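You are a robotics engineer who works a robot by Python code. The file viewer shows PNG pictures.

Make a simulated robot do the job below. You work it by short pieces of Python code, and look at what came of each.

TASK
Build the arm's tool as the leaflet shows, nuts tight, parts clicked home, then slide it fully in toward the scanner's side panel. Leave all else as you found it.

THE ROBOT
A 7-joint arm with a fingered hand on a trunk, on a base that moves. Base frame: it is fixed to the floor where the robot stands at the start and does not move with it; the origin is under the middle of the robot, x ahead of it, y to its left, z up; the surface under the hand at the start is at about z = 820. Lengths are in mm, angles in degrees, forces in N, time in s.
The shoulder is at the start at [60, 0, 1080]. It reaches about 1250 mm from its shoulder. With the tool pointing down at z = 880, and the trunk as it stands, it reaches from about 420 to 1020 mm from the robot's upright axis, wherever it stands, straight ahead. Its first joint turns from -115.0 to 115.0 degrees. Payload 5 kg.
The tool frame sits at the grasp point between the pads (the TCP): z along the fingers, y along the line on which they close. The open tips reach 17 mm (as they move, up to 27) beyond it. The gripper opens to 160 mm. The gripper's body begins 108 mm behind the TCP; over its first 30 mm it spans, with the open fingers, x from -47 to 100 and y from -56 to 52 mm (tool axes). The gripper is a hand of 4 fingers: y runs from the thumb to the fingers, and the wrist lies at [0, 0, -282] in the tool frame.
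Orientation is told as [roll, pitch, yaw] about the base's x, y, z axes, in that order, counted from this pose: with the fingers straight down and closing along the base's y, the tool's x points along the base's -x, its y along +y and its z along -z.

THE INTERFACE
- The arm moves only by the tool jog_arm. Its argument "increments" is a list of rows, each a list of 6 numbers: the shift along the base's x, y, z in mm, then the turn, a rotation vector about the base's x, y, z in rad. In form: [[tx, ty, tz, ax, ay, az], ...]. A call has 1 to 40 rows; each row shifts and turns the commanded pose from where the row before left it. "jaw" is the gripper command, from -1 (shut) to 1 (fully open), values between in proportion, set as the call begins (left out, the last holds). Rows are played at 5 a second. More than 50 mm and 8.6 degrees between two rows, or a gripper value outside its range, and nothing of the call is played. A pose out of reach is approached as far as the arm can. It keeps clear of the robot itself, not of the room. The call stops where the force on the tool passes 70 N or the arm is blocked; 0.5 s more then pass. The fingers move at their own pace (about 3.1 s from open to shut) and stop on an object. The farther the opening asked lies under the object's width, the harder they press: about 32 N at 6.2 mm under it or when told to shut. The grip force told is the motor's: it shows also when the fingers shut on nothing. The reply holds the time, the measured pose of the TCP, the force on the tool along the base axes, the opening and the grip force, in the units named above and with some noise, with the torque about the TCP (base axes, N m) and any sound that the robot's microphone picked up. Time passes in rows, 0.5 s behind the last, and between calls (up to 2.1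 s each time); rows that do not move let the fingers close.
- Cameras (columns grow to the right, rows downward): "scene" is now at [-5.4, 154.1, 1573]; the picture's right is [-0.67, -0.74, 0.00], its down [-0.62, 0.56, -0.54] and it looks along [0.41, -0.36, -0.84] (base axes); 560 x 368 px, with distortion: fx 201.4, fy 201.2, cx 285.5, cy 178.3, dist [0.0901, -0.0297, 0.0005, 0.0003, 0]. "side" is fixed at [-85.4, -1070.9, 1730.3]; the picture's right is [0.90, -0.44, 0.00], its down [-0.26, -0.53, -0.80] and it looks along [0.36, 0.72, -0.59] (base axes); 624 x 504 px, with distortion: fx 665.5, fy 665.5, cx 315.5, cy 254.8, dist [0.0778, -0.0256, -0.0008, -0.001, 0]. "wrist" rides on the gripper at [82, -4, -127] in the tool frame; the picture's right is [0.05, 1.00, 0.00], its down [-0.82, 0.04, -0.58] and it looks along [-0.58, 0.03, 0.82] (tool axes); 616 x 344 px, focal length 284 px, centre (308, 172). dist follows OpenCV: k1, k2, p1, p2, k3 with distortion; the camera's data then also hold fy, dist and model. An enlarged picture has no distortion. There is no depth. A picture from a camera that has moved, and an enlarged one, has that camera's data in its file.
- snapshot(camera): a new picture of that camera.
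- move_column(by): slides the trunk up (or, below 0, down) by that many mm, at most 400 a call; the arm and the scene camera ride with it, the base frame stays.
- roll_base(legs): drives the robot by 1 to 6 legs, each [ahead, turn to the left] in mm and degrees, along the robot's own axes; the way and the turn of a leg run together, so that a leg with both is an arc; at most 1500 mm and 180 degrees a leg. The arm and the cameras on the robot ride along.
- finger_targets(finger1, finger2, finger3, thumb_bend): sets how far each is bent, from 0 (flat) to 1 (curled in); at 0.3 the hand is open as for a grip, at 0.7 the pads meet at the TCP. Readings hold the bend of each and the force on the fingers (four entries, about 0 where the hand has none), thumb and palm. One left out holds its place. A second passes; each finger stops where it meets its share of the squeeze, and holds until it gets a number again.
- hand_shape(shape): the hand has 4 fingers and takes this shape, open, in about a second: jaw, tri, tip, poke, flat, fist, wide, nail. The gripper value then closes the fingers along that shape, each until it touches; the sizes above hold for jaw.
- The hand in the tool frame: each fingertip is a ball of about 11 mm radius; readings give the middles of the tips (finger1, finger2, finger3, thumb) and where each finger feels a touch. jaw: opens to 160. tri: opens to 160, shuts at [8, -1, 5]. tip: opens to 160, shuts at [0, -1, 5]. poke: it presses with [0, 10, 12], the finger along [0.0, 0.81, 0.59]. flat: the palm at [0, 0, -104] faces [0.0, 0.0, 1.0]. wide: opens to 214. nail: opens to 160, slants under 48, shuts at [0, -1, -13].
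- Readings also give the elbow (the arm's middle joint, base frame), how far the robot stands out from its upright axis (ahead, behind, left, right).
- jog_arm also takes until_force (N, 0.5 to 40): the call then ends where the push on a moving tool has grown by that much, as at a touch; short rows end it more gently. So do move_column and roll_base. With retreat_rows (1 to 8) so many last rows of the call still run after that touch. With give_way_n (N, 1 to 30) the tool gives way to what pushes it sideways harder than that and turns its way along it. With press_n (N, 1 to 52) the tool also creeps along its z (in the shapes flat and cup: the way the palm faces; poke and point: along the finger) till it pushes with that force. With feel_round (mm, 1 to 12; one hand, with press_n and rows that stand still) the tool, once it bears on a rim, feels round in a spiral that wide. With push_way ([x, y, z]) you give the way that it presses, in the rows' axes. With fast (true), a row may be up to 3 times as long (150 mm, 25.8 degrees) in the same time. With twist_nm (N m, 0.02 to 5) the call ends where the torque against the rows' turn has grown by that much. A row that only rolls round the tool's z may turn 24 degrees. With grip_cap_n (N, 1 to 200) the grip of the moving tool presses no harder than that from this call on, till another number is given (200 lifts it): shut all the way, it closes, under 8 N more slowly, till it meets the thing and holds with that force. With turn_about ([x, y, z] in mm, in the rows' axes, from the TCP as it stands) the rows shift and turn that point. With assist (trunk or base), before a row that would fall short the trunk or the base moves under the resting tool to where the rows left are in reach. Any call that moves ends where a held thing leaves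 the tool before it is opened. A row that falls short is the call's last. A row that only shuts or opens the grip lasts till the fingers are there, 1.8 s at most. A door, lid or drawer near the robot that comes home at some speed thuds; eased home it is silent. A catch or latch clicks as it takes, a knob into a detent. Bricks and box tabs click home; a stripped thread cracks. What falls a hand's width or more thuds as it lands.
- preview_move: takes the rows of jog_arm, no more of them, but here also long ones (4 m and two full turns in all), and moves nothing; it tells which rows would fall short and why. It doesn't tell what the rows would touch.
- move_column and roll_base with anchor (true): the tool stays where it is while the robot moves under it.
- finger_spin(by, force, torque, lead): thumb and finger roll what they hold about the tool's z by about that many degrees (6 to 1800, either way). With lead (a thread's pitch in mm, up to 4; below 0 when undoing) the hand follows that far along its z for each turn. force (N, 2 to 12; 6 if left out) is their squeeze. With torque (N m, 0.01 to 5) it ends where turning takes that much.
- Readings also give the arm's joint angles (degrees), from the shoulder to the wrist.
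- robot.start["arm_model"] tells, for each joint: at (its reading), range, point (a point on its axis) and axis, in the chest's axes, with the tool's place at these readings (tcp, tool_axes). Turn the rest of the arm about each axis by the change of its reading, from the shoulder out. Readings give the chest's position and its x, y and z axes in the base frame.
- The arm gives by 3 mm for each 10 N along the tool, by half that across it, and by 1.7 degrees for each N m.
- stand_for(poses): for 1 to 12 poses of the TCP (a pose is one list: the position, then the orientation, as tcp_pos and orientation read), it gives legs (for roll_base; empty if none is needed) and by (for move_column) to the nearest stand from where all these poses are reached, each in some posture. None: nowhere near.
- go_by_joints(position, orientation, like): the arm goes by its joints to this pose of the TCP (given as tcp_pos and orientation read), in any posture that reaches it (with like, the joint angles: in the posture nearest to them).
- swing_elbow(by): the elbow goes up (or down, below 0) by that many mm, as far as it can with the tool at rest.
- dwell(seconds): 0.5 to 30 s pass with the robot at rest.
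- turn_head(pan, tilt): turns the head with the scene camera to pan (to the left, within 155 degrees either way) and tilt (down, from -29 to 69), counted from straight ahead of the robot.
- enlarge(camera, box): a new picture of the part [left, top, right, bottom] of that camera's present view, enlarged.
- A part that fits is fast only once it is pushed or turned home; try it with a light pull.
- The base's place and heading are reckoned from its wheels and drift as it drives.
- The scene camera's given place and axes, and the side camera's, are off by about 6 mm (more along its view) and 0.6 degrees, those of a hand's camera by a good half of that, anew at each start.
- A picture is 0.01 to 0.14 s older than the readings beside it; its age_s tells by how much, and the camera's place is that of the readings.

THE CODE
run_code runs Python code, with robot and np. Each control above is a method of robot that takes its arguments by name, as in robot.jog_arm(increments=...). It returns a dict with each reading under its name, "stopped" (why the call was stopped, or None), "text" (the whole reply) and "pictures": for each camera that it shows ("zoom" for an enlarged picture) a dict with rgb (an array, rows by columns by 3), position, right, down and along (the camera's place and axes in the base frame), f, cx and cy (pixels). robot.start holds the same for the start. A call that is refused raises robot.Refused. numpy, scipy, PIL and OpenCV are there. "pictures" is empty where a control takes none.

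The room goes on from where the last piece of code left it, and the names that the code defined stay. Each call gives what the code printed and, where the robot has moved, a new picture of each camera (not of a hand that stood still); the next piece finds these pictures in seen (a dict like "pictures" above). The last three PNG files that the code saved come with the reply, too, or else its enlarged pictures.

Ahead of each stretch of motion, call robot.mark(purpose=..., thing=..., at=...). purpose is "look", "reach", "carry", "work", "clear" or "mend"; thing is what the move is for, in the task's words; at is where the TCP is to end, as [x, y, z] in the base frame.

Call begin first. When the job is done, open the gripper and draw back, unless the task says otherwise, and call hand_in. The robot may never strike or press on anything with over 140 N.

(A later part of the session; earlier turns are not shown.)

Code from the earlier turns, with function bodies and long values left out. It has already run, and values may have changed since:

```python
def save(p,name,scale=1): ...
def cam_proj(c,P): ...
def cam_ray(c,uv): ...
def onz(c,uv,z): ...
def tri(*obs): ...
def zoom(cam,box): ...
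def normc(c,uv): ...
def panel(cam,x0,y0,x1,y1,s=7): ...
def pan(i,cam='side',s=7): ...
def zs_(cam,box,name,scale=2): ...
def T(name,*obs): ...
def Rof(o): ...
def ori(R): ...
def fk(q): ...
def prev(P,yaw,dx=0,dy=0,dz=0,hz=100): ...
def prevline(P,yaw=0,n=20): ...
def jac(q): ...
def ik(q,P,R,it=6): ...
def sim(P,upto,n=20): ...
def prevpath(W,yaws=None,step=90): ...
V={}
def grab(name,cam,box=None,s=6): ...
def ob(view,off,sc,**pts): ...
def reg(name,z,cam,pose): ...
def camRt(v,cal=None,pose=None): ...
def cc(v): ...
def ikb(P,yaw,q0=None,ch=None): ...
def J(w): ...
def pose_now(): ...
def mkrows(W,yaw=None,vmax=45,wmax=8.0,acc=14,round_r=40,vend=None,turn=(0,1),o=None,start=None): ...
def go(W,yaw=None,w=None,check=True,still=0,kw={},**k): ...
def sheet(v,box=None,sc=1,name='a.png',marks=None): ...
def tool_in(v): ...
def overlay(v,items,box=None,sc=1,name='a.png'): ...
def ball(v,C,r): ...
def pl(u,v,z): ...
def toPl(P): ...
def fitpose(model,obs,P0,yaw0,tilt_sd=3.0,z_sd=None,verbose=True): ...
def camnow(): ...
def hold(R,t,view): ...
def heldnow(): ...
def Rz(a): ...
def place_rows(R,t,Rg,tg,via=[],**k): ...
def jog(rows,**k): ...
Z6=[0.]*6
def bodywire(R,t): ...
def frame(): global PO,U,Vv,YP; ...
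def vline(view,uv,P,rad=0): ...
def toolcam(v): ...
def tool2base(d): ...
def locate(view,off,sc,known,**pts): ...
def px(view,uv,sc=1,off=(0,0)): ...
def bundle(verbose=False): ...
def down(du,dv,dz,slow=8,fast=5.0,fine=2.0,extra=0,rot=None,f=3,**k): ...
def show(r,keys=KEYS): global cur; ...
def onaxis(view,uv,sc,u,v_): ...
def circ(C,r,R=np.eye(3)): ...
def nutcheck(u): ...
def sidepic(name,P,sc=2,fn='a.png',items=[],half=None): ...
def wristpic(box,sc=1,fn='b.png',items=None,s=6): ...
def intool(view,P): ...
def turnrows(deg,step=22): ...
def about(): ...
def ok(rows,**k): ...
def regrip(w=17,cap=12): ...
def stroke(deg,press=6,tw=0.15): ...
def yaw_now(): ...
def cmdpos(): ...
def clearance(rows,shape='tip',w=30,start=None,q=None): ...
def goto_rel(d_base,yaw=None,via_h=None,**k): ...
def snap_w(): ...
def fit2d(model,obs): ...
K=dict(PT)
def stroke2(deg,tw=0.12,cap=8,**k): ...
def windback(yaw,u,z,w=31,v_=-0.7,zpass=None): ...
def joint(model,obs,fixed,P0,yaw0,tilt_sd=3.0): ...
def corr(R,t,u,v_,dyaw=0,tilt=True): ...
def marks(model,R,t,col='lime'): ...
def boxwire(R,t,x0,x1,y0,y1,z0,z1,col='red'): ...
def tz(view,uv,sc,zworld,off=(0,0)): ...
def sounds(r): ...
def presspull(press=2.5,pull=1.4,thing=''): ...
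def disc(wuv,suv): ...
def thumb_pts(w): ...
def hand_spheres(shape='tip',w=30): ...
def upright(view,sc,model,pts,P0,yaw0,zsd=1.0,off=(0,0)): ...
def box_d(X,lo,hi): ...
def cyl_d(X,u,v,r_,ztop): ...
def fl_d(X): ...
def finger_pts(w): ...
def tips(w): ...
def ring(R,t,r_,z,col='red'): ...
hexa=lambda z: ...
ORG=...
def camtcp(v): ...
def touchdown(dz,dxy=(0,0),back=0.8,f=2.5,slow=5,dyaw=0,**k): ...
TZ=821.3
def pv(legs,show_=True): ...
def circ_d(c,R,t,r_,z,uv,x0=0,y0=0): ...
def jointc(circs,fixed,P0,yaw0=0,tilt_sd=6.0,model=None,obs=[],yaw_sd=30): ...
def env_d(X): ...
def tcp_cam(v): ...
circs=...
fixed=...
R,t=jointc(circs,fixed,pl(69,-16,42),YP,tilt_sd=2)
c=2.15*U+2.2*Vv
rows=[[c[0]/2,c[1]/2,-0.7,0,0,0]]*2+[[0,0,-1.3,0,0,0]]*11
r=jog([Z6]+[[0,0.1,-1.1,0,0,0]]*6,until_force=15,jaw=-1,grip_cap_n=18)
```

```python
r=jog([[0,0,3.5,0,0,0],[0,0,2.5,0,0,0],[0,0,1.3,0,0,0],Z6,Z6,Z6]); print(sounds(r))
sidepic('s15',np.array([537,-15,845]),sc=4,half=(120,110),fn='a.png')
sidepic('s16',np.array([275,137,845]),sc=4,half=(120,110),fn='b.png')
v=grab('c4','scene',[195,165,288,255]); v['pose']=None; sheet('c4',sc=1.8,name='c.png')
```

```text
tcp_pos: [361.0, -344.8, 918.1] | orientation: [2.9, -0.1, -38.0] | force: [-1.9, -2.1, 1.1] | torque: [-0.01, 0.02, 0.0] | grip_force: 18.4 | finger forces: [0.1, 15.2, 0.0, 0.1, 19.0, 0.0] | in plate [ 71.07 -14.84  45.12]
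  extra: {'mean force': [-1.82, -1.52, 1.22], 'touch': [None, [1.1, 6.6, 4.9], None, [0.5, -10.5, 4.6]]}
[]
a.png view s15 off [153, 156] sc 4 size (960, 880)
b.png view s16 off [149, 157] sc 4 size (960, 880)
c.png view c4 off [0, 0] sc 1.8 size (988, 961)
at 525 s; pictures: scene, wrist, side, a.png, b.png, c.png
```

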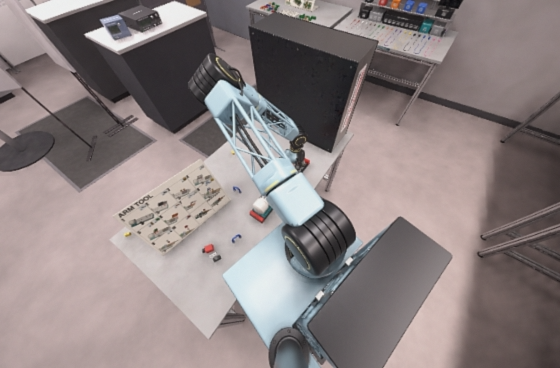

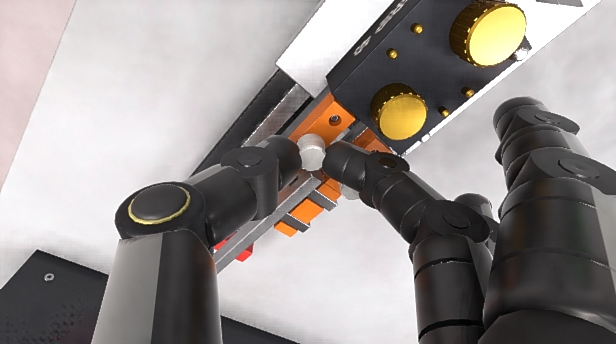

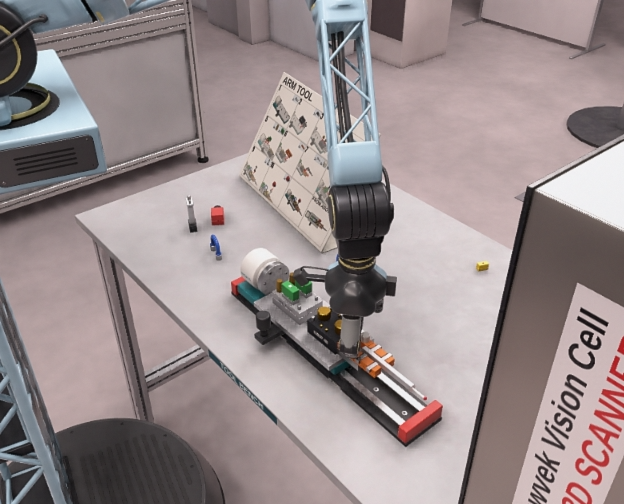

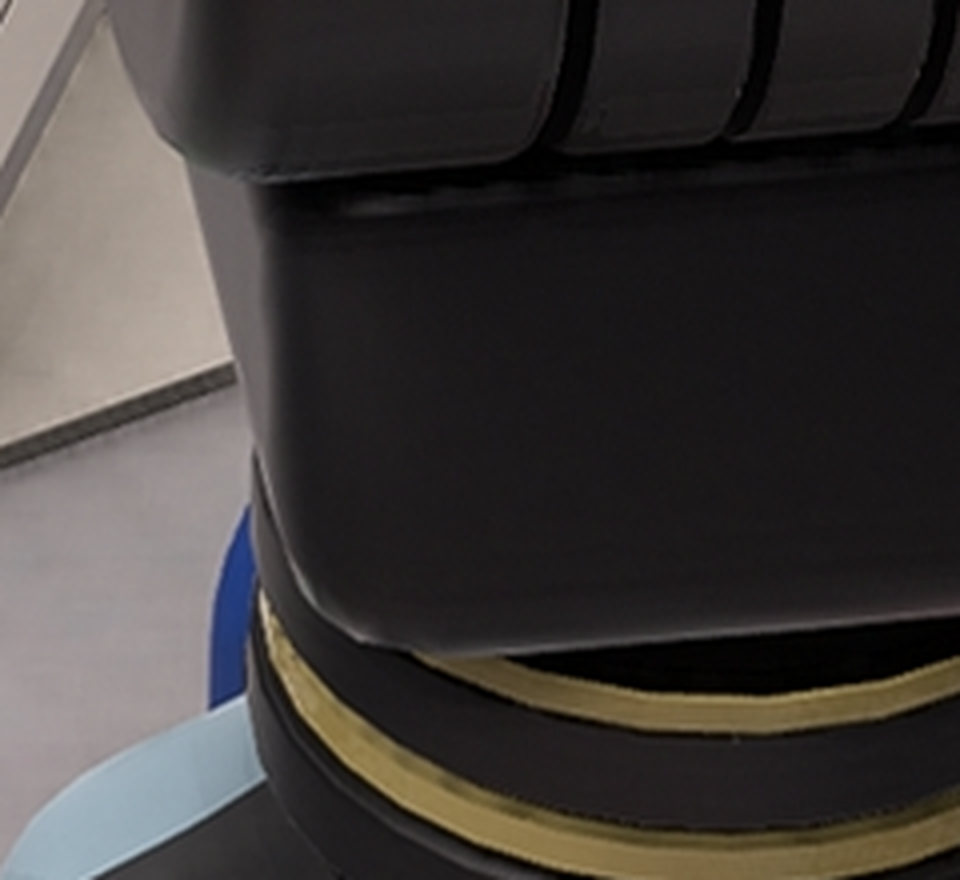

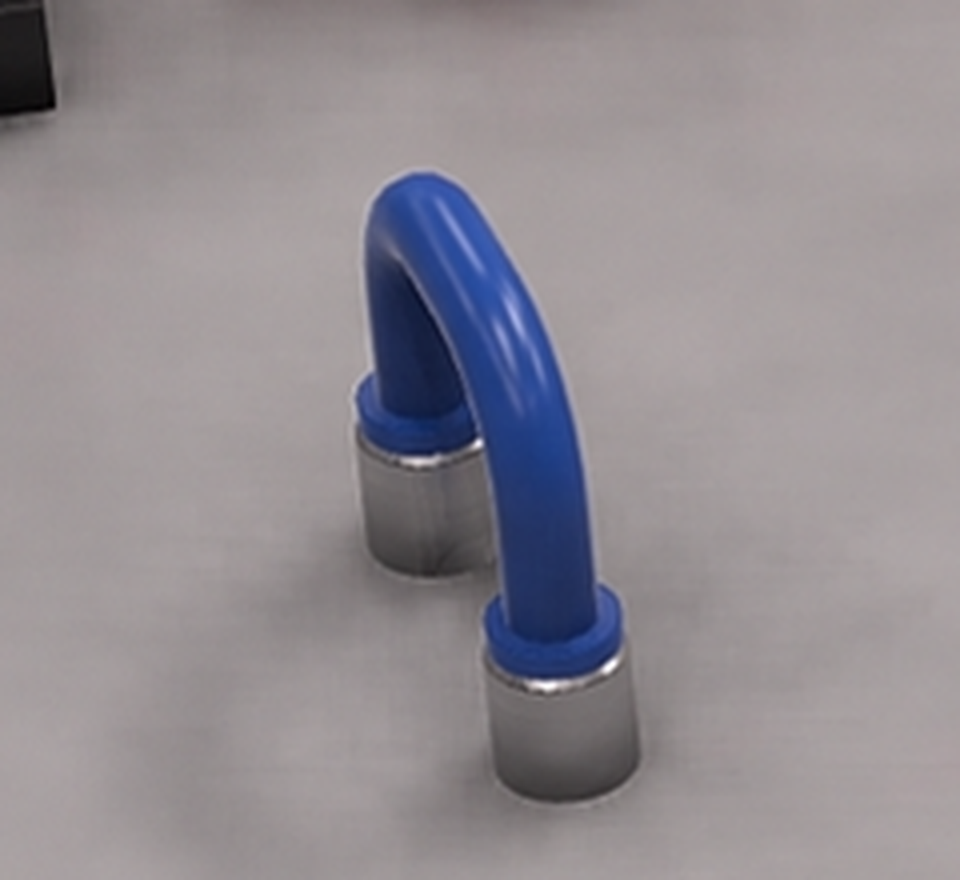

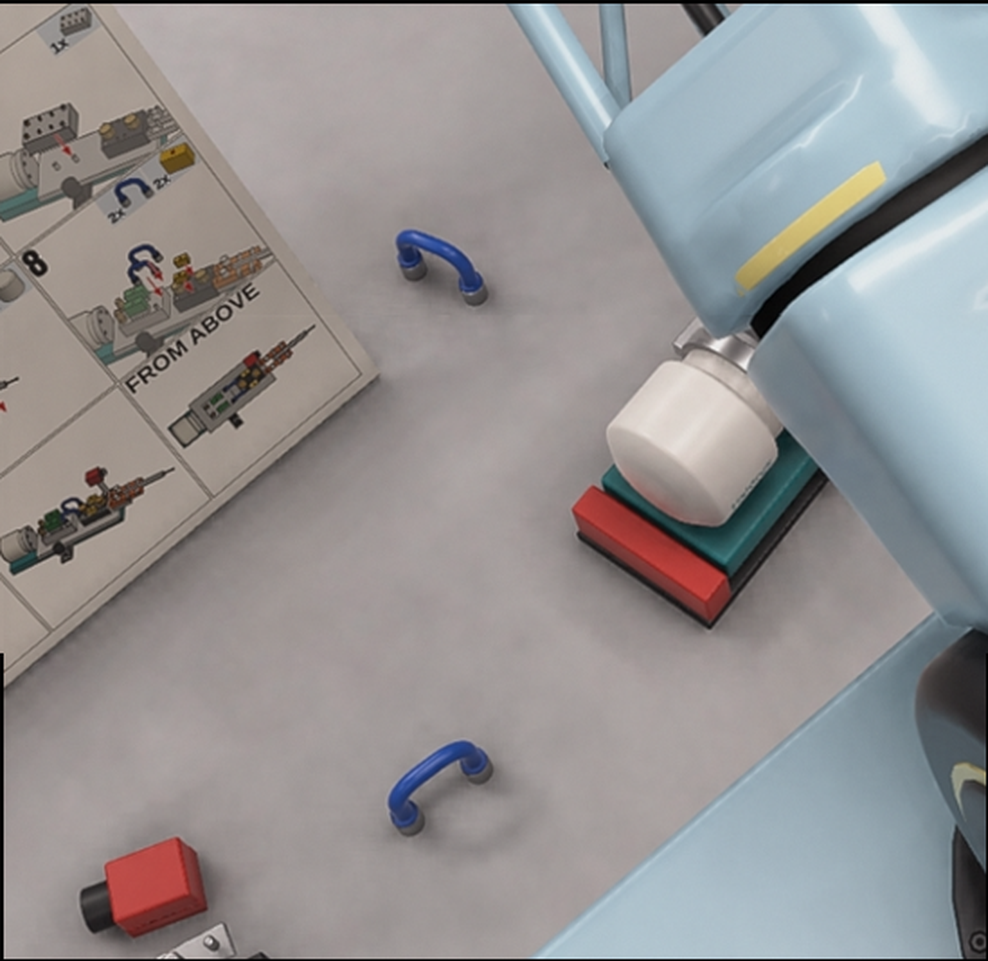

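```python
for k,uv in dict(h2a=(414,270),h2b=(476,296),h1b=(411,825),h1a=(480,773)).items(): print(k,onz(*px('c4',uv,1.8),TZ).round(1))
a=onz(*px('s16',(568,762),4,(149,157)),TZ+1); b=onz(*px('s16',(434,541),4,(149,157)),TZ+1); print(a,b,np.linalg.norm(a-b))
def hose_lines(R,t,H=43,rb=16,col='red'):
    an=np.linspace(0,np.pi/2,8); L=[(-20,0,0)]+[(-20+rb-rb*np.cos(x),0,H-rb+rb*np.sin(x)) for x in an]; L=L+[(-p[0],0,p[2]) for p in L[::-1]]
    it=[(np.array(L,float)@R.T+t,col)]
    for s_ in (-20,20): it+=[ring(R,t+R@[s_,0,0],7,0,col),ring(R,t+R@[s_,0,0],7,12,col),ring(R,t+R@[s_,0,0],6.6,16,col)]
    return it
m=(a+b)/2; yh=np.degrees(np.arctan2(*(b-a)[1::-1])); print(m,yh)
overlay('s16',hose_lines(Rz(yh),m),box=[209,187,329,367],sc=5,name='a.png')
print([k for k in V if V[k]['cam']=='side'])
for v in ('s0','s1','s4'):
    uv=cam_proj(cc(v),np.array([[537,-15,845.]]))[0]; print(v,uv,V[v]['rgb'].shape,V[v]['f'])
```

```text
h2a [536.  -22.8 821.3]
h2b [498.1 -39.3 821.3]
h1b [273.8 158.  821.3]
h1a [272.1 117.8 821.3]
[273.48 114.87 822.3 ] [274.34 154.6  822.3 ] 39.738816379995896
[273.91 134.74 822.3 ] 88.76245334836102
a.png view s16 off [209, 187] sc 5 size (600, 900)
['s0', 'A1', 'A2', 'A3', 's1', 's2', 's3', 's4', 's5', 's6', 's7', 's8', 's9', 's10', 's11', 's12', 's13', 's14', 's15', 's16']
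s0 [1060.92  480.21] (1724, 2144, 3) 3993.0
s1 [135.93 452.51] (958, 1161, 3) 3993.0
s4 [1032.52  362.66] (503, 620, 3) 3993.0
at 525 s; pictures: a.png
```

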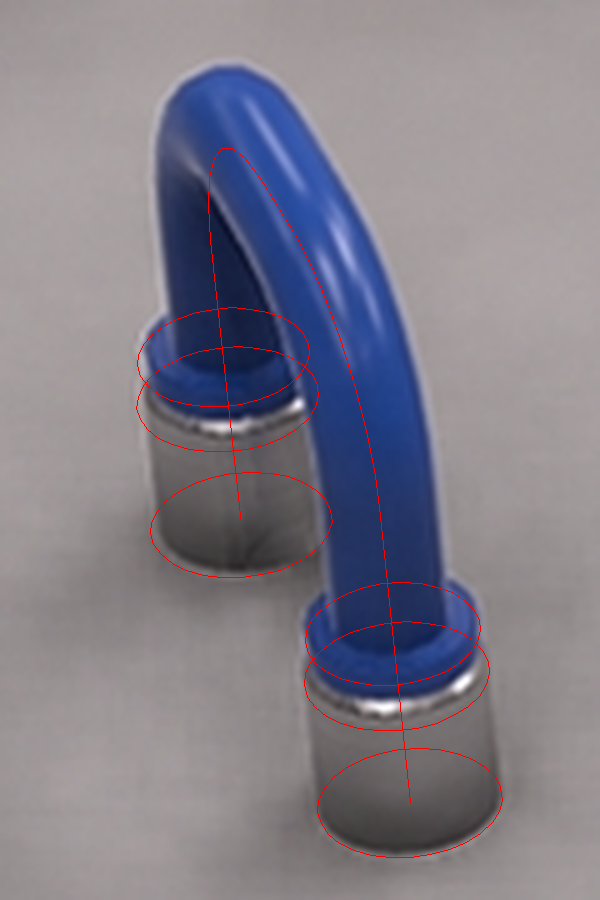

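```python
a=np.array([498.1,-39.3,TZ+1]); b=np.array([535.2,-23.2,TZ+1]); m2=(a+b)/2+[-0.5,-1.5,0]; yh2=np.degrees(np.arctan2(*(b-a)[1::-1])); print(m2,yh2)
uv=cam_proj(cc('s0'),np.array([m2+[0,0,25]]))[0].astype(int)
overlay('s0',hose_lines(Rz(yh2),m2,H=45),box=[uv[0]-90,uv[1]-90,uv[0]+90,uv[1]+90],sc=5,name='a.png')
```

```text
[516.15 -32.75 822.3 ] 23.459024081461543
a.png view s0 off [np.int64(945), np.int64(424)] sc 5 size (900, 900)
at 525 s; pictures: a.png
```

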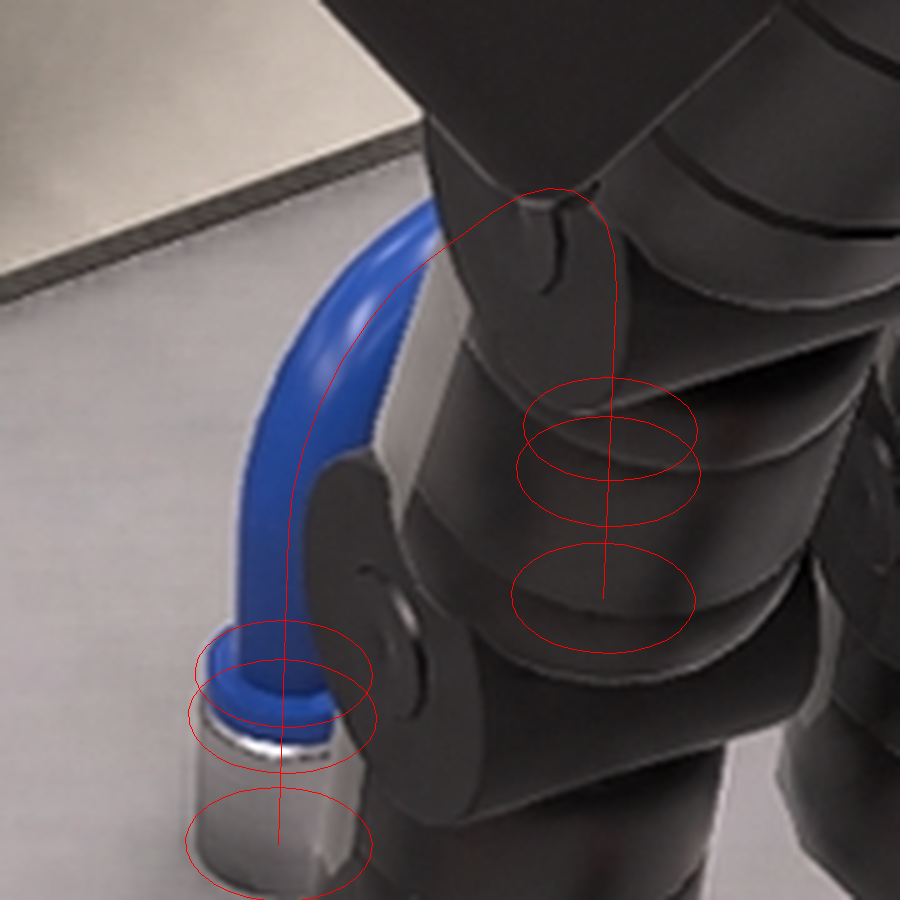

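```python
r=jog([[0,0,1.0,0,0,0],[0,0,0.8,0,0,0],Z6,Z6,Z6]); print(sounds(r))
p0=np.array(cur['tcp_pos']); H2=np.array([516.5,-32,TZ]); yh=23.5; Rg=Rof([0,0,yh]); tg=H2+[0,0,45]-Rg@np.array([0,-1.0,4.6])
W=[p0+[0,0,55],p0*.45+tg*.55+[0,-20,85],tg+[0,0,70],tg+[0,0,28]]
rows=mkrows(W,yh,o=[0,0],turn=(0.15,0.8),round_r=35); c=clearance(rows+[[0,0,-28,0,0,0]],'tip',w=22)
if r['mean force'][2]<-0.8 and c>3:
    robot.mark(purpose='clear',thing='second white cap',at=[float(x) for x in p0])
    jog([Z6],jaw=J(22))
    robot.mark(purpose='reach',thing='first blue hose',at=[float(x) for x in tg])
    go(W,yh,o=[0,0],turn=(0.15,0.8),round_r=35); print(cur['joint angles'],yaw_now())
    n=wristpic([270,40,360,170],sc=1.3)
    sidepic('s12',pl(80,0,35),sc=3,half=(190,140))
```

```text
tcp_pos: [362.1, -344.8, 916.7] | orientation: [2.9, -0.1, -37.9] | force: [-0.8, -0.8, -4.0] | torque: [-0.01, -0.04, -0.01] | grip_force: 18.1 | finger forces: [0.1, 14.8, 0.0, 0.0, 15.9, 0.0] | in plate [ 71.32 -13.77  43.72]
  extra: {'mean force': [-1.68, -0.99, -3.46], 'touch': [None, [0.7, 5.6, 5.0], None, [1.0, -8.3, 4.6]]}
[]
clear {('hand', 'leaflet'): (1, 15), ('hand', 'gusset'): (111, 12), ('hand', 'flange'): (75, 7)} q end [ -24.   70.  -33.  107. -100.  -31.    0.]
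at 527 s; pictures: scene, wrist, side
```

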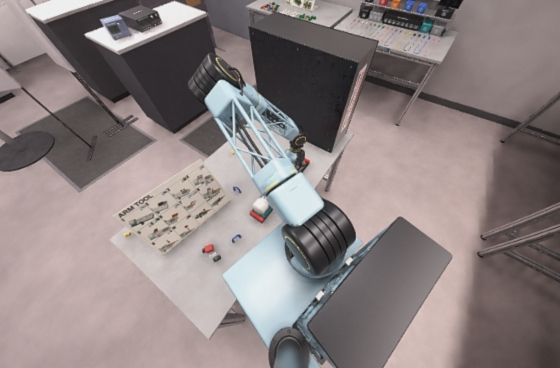

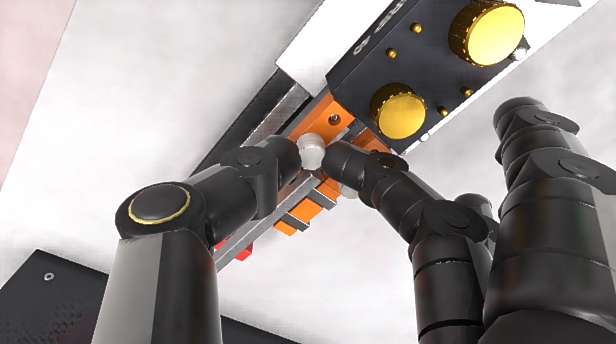

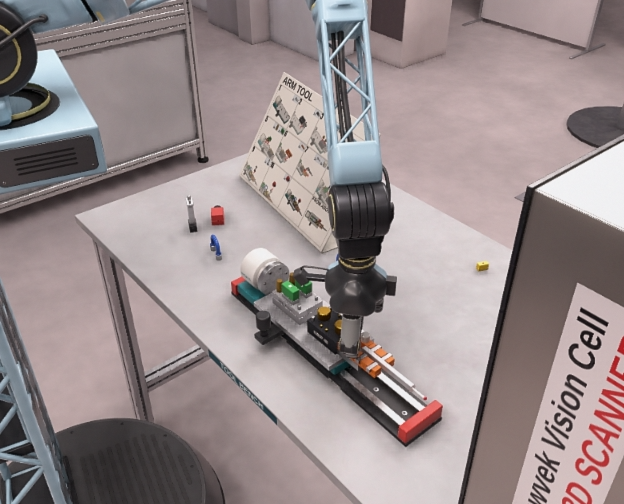

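```python
p0=np.array(cur['tcp_pos'])
robot.mark(purpose='clear',thing='second white cap',at=[float(x) for x in p0])
jog([Z6],jaw=J(22))
robot.mark(purpose='reach',thing='first blue hose',at=[float(x) for x in tg])
go(W,yh,o=[0,0],turn=(0.15,0.8),round_r=35); print(cur['joint angles'],yaw_now())
n=wristpic([270,40,360,170],sc=1.3)
sidepic('s12',pl(80,0,35),sc=3,half=(190,140),fn='c.png')
sidepic('s15',H2+[0,0,35],sc=4,half=(120,110),fn='a.png')
```

```text
tcp_pos: [361.9, -344.6, 919.7] | orientation: [2.9, -0.1, -37.9] | force: [-1.4, -0.3, -0.2] | torque: [-0.01, -0.01, -0.01] | grip_force: 0.1 | finger forces: [0.1, 0.3, 0.0, 0.0, 0.0, 0.0] | in plate [ 71.08 -13.92  46.72]
  extra: {'mean force': [-0.7, 0.55, -1.14], 'touch': [None, [-9.9, 23.1, 4.9], None, None]}
tcp_pos: [515.4, -31.1, 898.2] | orientation: [0.1, 0.3, 23.5] | force: [0.5, 0.2, -1.1] | torque: [0.01, -0.01, 0.0] | grip_force: 0.1 | finger forces: [0.1, 0.0, 0.0, 0.0, 0.0, 0.0] | in plate [-199.73  206.33   25.22]
[-25.8, 67.9, -34.9, 108.7, -102.4, -33.0, 2.0] 23.5
b.png view w85 off [0, 0] sc 1.3 size (702, 1014)
c.png view s12 off [81, 124] sc 3 size (1140, 840)
a.png view s15 off [152, 152] sc 4 size (960, 880)
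at 532 s; pictures: scene, wrist, side, b.png, c.png, a.png
```

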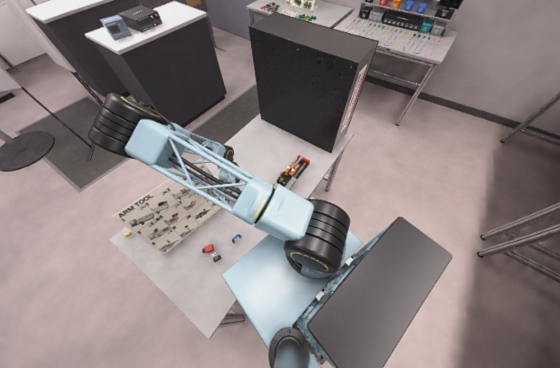

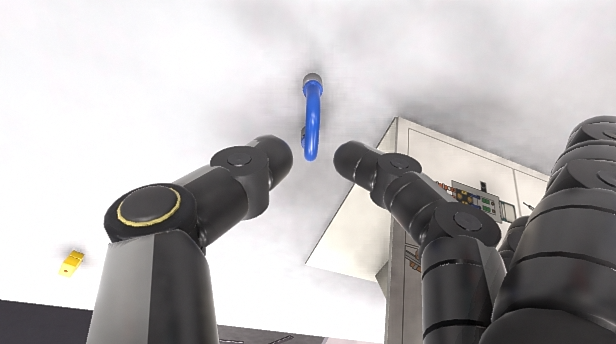

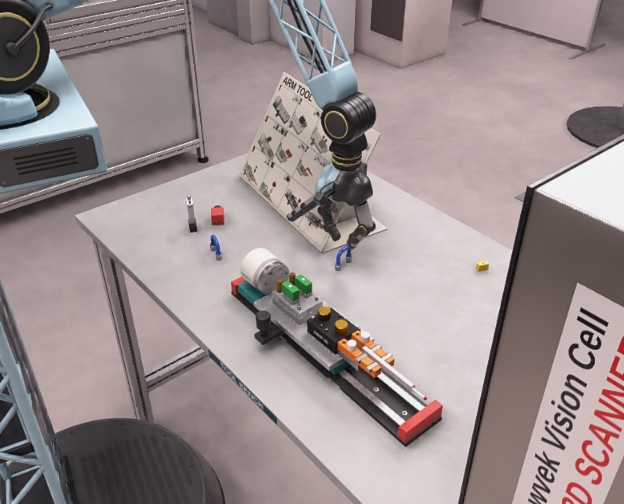

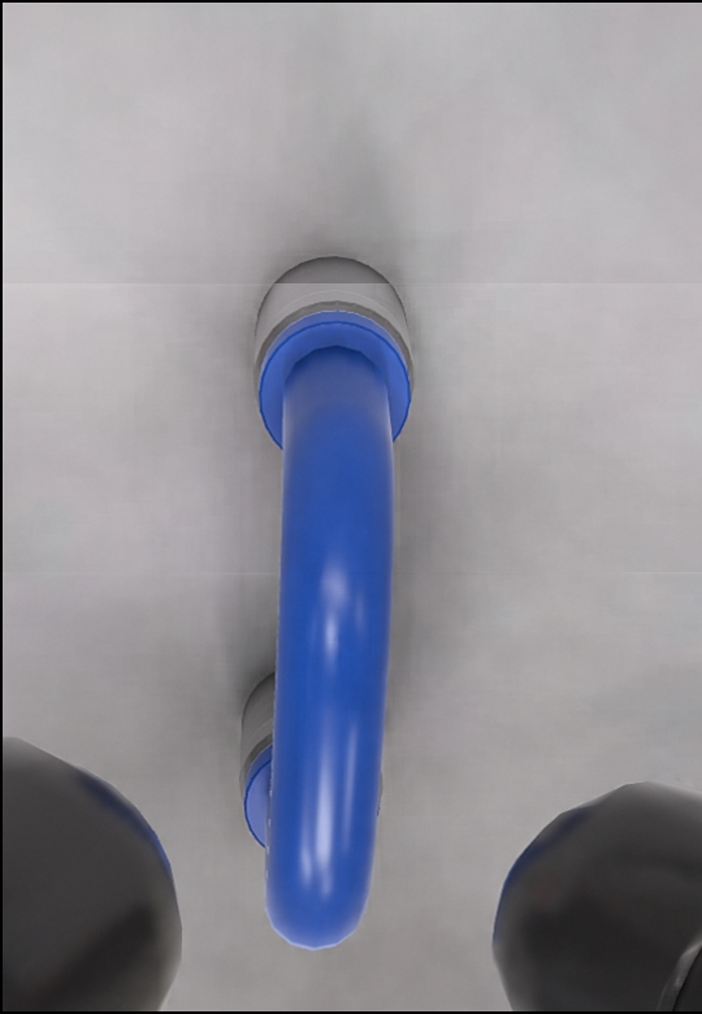

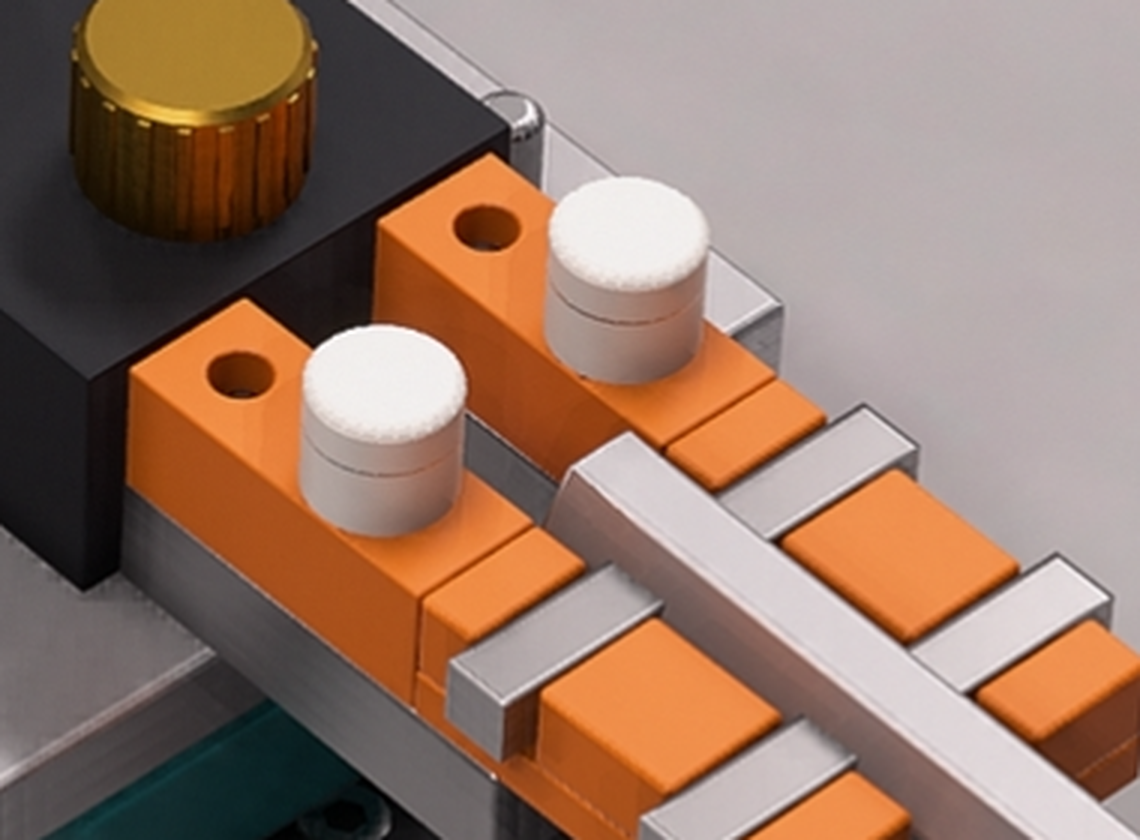

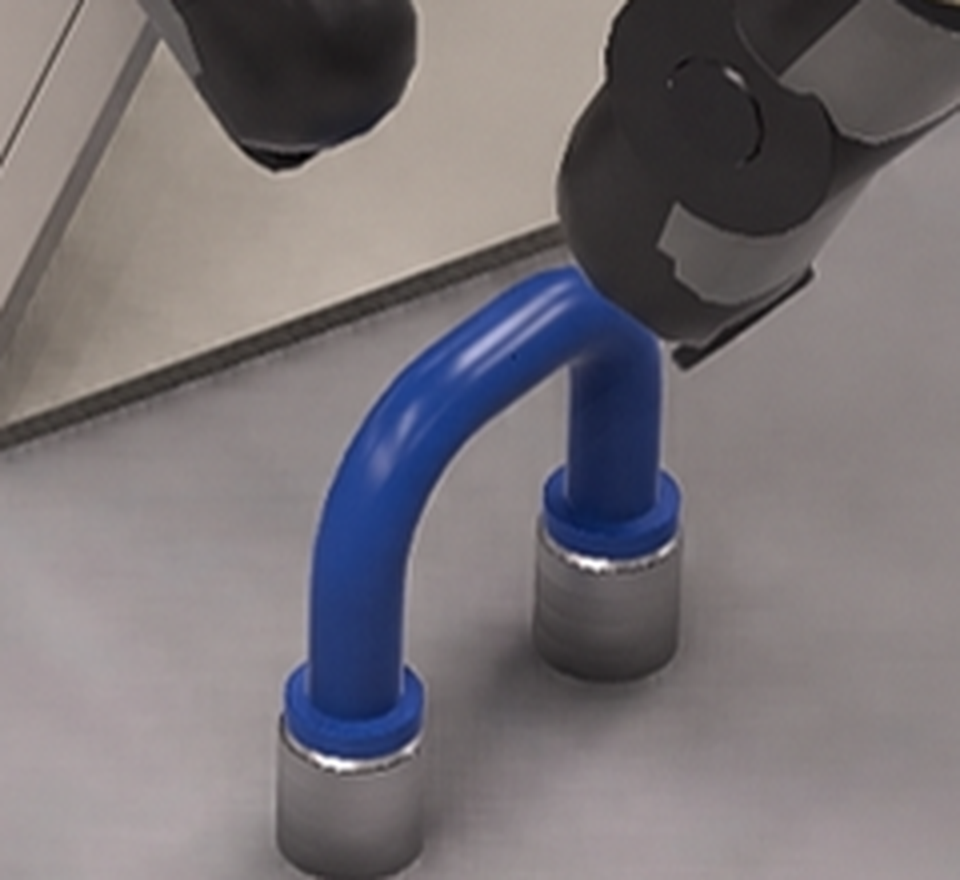

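```python
def hose_over(v,R,t,H=45,rb=15,rt=4.5):
    an=np.linspace(0,np.pi/2,10); L=[(-20,0,17)]+[(-20+rb-rb*np.cos(x),0,H-rb+rb*np.sin(x)) for x in an]; L=np.array(L+[(-p[0],0,p[2]) for p in L[::-1]],float)@R.T+t
    T=np.gradient(L,axis=0); n_=np.cross(T,L-cc(v)['position']); n_/=np.linalg.norm(n_,axis=1)[:,None]
    it=[(L+rt*n_,'red'),(L-rt*n_,'red')]
    for s_ in (-20,20): it+=[ring(R,t+R@[s_,0,0],7,0),ring(R,t+R@[s_,0,0],6.5,17)]
    return it
circs=[('w85',(0,0),1.3,[(7,0,[(333,257),(280,280),(388,284)],-20,0),(6.5,17,[(335,321),(259,395),(412,397),(280,345),(390,345)],-20,0),(6.5,17,[(244,805),(255,838)],20,0),(7,0,[(262,680),(243,725)],20,0)]),
       ('s15',(152,152),4,[(7,0,[(277,842),(423,845),(310,874)],-20,0),(6.5,17,[(285,697),(424,700),(352,737)],-20,0),(7,0,[(533,638),(679,640),(606,682)],20,0),(6.5,17,[(543,497),(682,500),(612,537)],20,0)])]
R,t=jointc(circs,[],H2,23.5,tilt_sd=0.3); print(t,tcp_cam('w85'),cur['tcp_pos'])
overlay('s15',hose_over('s15',R,t),box=[200,200,350,380],sc=5,name='a.png'); overlay('w85',hose_over('w85',R,t),box=[150,170,350,760],sc=1.6,name='b.png')
```

```text
in plate [-199.47  208.76  -52.3 ] dyaw 101.01 tilt [ 0.11 -0.09] sd [0.38 0.63 0.57 0.26 0.23 0.2 ] cam [ 0.46 -0.09  0.18]
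 res {}
[517.83 -30.81 820.68] [515.94 -31.33 898.13] [515.4, -31.1, 898.2]
a.png view s15 off [200, 200] sc 5 size (750, 900)
b.png view w85 off [150, 170] sc 1.6 size (320, 944)
at 532 s; pictures: a.png, b.png
```

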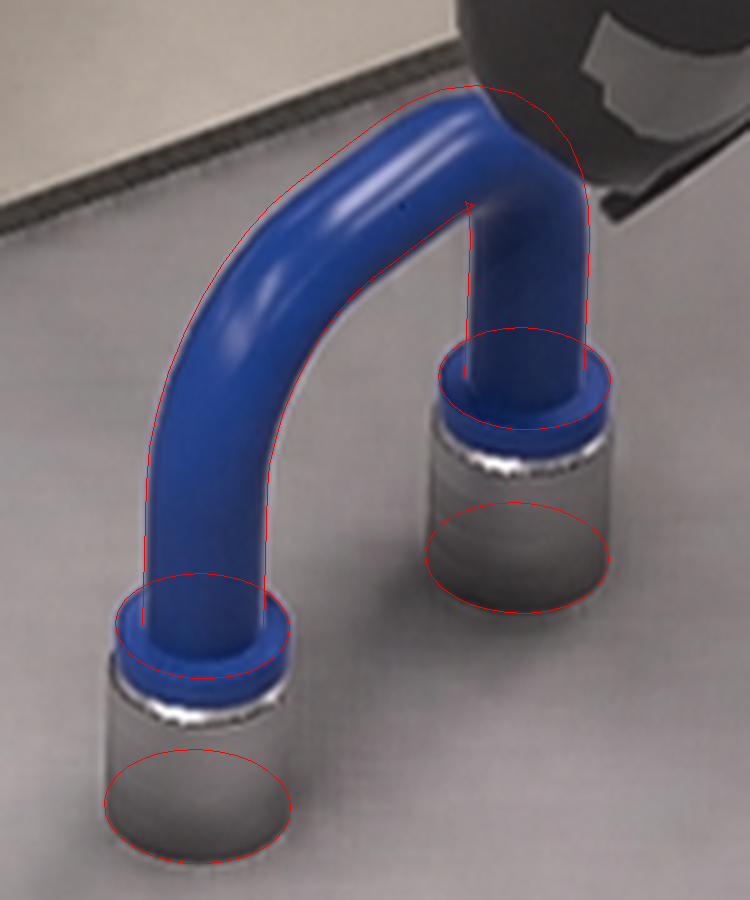

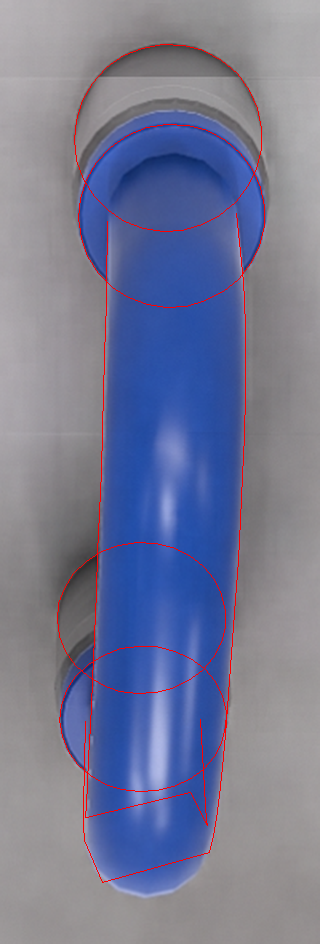

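```python
H2=t.copy(); yh=24.0; Rg=Rof([0,0,yh]); tg=H2+[0,0,44.5]-Rg@np.array([0,-0.8,4.6]); d=tg-tcp_cam('w85')
r=go([np.array(cur['tcp_pos'])+d],yh,o=[0,0],vmax=12,kw=dict(until_force=3)); print(tg)
n=wristpic([270,60,360,190],sc=1.3)
sidepic('s15',H2+[0,0,35],sc=4,half=(120,110),fn='a.png')
```

```text
tcp_pos: [515.9, -28.1, 870.8] | orientation: [0.3, -0.3, 24.0] | force: [1.1, 0.6, 0.1] | torque: [0.01, -0.01, 0.03] | grip_force: 0.1 | finger forces: [0.1, 0.0, 0.1, 0.1, 0.1, 0.0] | in plate [-202.54  207.49   -2.18]
[517.5  -30.08 869.78]
b.png view w86 off [0, 0] sc 1.3 size (702, 1014)
a.png view s15 off [148, 151] sc 4 size (960, 880)
at 533 s; pictures: scene, wrist, side, b.png, a.png
```

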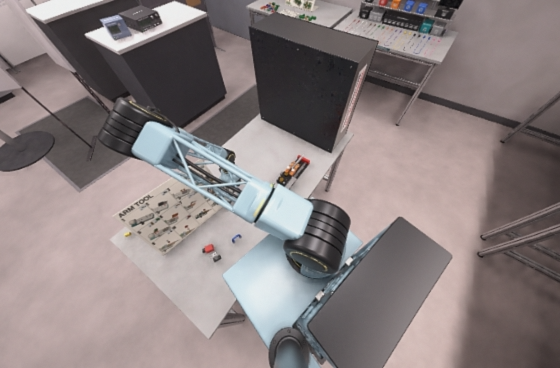

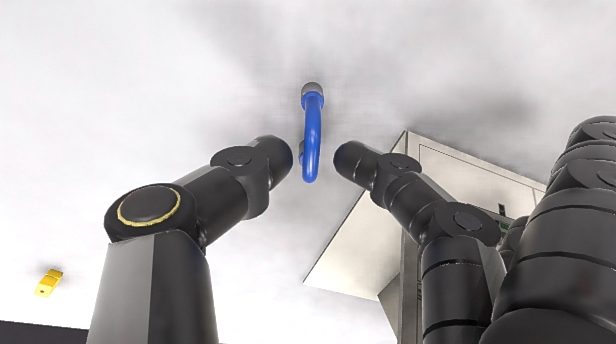

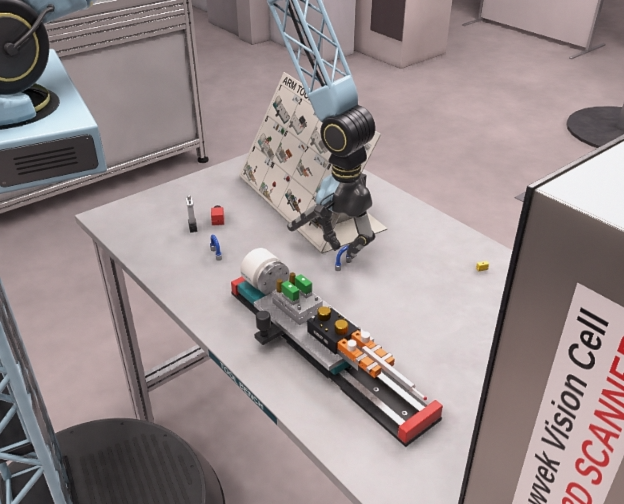

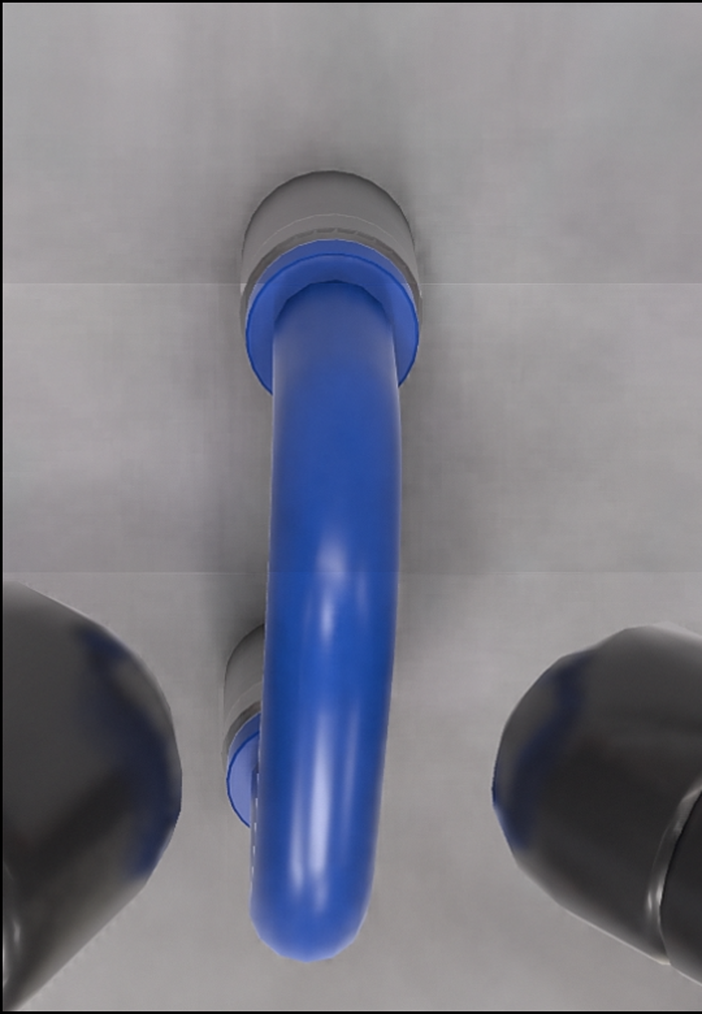

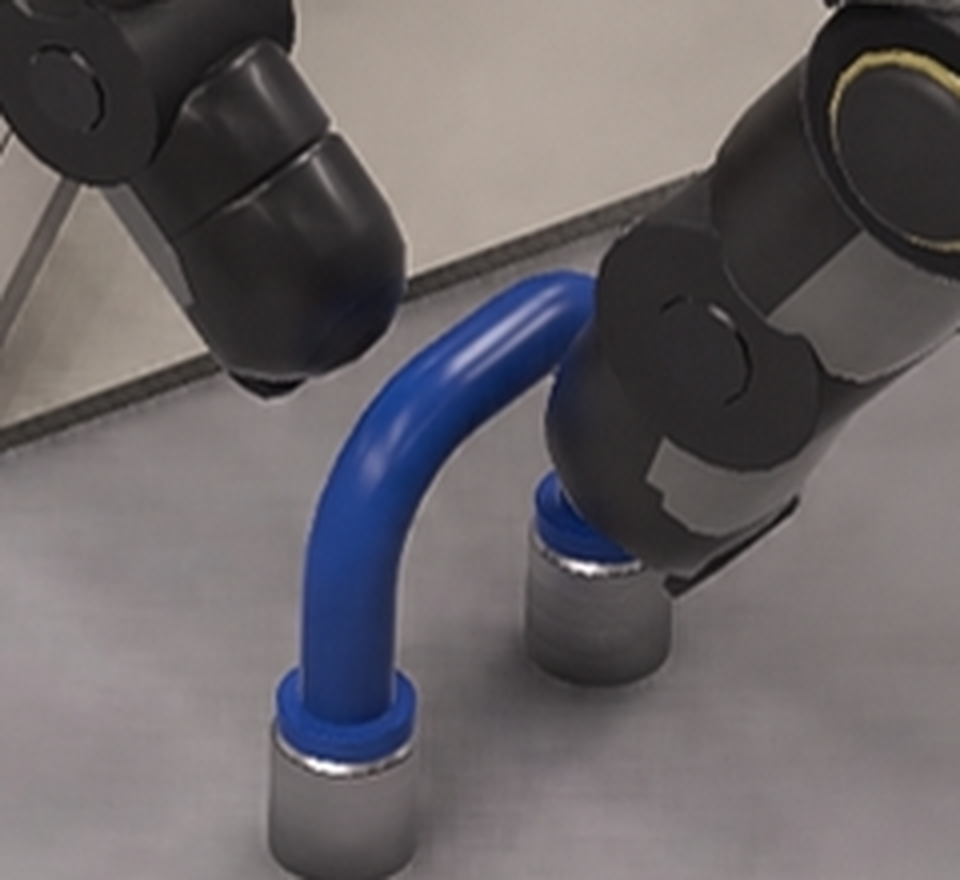

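```python
circs=[('w86',(0,0),1.3,[(7,0,[(330,170),(275,192),(388,196)],-20,0),(6.5,17,[(333,254),(246,338),(419,340),(270,280),(396,282)],-20,0),(6.5,17,[(227,783),(238,817)],20,0),(7,0,[(250,632),(226,680)],20,0)]),
       ('s15',(148,151),4,[(7,0,[(269,846),(415,849),(302,878)],-20,0),(6.5,17,[(277,701),(416,704),(344,741)],-20,0),(7,0,[(525,642),(671,644),(598,686)],20,0),(6.5,17,[(535,501)],20,0)])]
R,t=jointc(circs,[],H2,24,tilt_sd=0.3); q=intool('w86',t+[0,0,44.5]); print(t,tcp_cam('w86'),'arch in tool',q,cur['fingertips'])
```

```text
in plate [-198.78  208.1   -51.56] dyaw 101.10 tilt [ 0.07 -0.04] sd [0.37 0.61 0.56 0.26 0.23 0.2 ] cam [-0.36  0.33  0.14]
 res {}
[517.34 -31.63 821.42] [517.04 -30.52 871.16] arch in tool [ 0.2  -1.17  5.23] [[30.0, 123.9, -13.5], [0.1, 20.8, 5.6], [-29.5, 124.0, -14.2], [0.4, -24.5, 3.8]]
at 533 s; pictures: none, as the robot has not moved
```

```python
r=jog([[0.1,-0.3,-0.6,0,0,0],Z6,Z6],jaw=-1,grip_cap_n=20); print(r['fingertips'],r['gripper_width'])
r=show(robot.finger_targets(finger1=0,finger3=0))
p0=np.array(cur['tcp_pos']); tp=pl(-50.9,20.6+0.8,30.2+49.2)
W=[p0+[-6,-8,60],p0*.45+tp*.55+[25,0,95],tp+[0,0,55],tp+[0,0,20]]
rows=mkrows(W,YP,o=[0,0],turn=(0.2,0.85),round_r=35); c=clearance(rows,'tip',w=6)
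if r['finger forces'][1]>8:
    robot.mark(purpose='carry',thing='first blue hose',at=[float(x) for x in tp])
    r=go(W,YP,o=[0,0],turn=(0.2,0.85),round_r=35); print(cur['joint angles'])
    n=wristpic([225,50,365,200],sc=1.1)
    sidepic('s12',pl(-50,15,60),sc=3.2,half=(170,150))
```

```text
tcp_pos: [516.4, -29.3, 870.0] | orientation: [0.3, -0.3, 24.0] | force: [0.2, 0.0, -0.3] | torque: [-0.04, 0.0, 0.02] | grip_force: 20.2 | finger forces: [0.1, 17.9, 0.1, 0.0, 17.9, 0.1] | in plate [-201.26  207.71   -2.98]
  extra: {'mean force': [-0.16, 0.32, -0.22], 'touch': [None, [-0.1, 3.4, 5.7], None, [0.0, -6.3, 5.3]]}
[[30.1, 109.0, -1.1], [-0.2, 10.5, 6.7], [-29.3, 108.0, -0.8], [-0.3, -15.4, 4.1]] 4.3
tcp_pos: [516.4, -29.3, 870.0] | orientation: [0.3, -0.3, 24.0] | force: [0.0, 0.0, 0.0] | torque: [-0.01, -0.04, 0.02] | grip_force: 17.6 | finger forces: [0.0, 17.9, 0.1, 0.0, 18.0, 0.1] | in plate [-201.26  207.71   -2.98]
  extra: {'mean force': [-0.21, -0.13, 0.12], 'touch': [None, [-0.4, 3.3, 5.6], None, [-0.2, -6.0, 6.1]]}
clear {('hand', 'leaflet'): (4, 0), ('hand', 'flange'): (95, 0)} q end [-16.  65. -48. 126. -90. -42.  66.]
tcp_pos: [369.8, -219.2, 972.4] | orientation: [-0.3, 0.1, -76.7] | force: [0.0, 0.2, 0.7] | torque: [0.0, 0.0, -0.02] | grip_force: 17.6 | finger forces: [0.0, 17.7, 0.0, 0.0, 17.6, 0.0] | in plate [-49.31  22.06  99.42]
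  extra: {'touch': [None, [-0.2, 3.1, 5.7], None, [0.1, -6.3, 6.6]]}
[-15.7, 64.4, -48.1, 125.6, -90.5, -42.1, 67.0]
b.png view w87 off [0, 0] sc 1.1 size (924, 990)
a.png view s12 off [101, 116] sc 3.2 size (1088, 960)
at 540 s; pictures: scene, wrist, side, b.png, a.png
```

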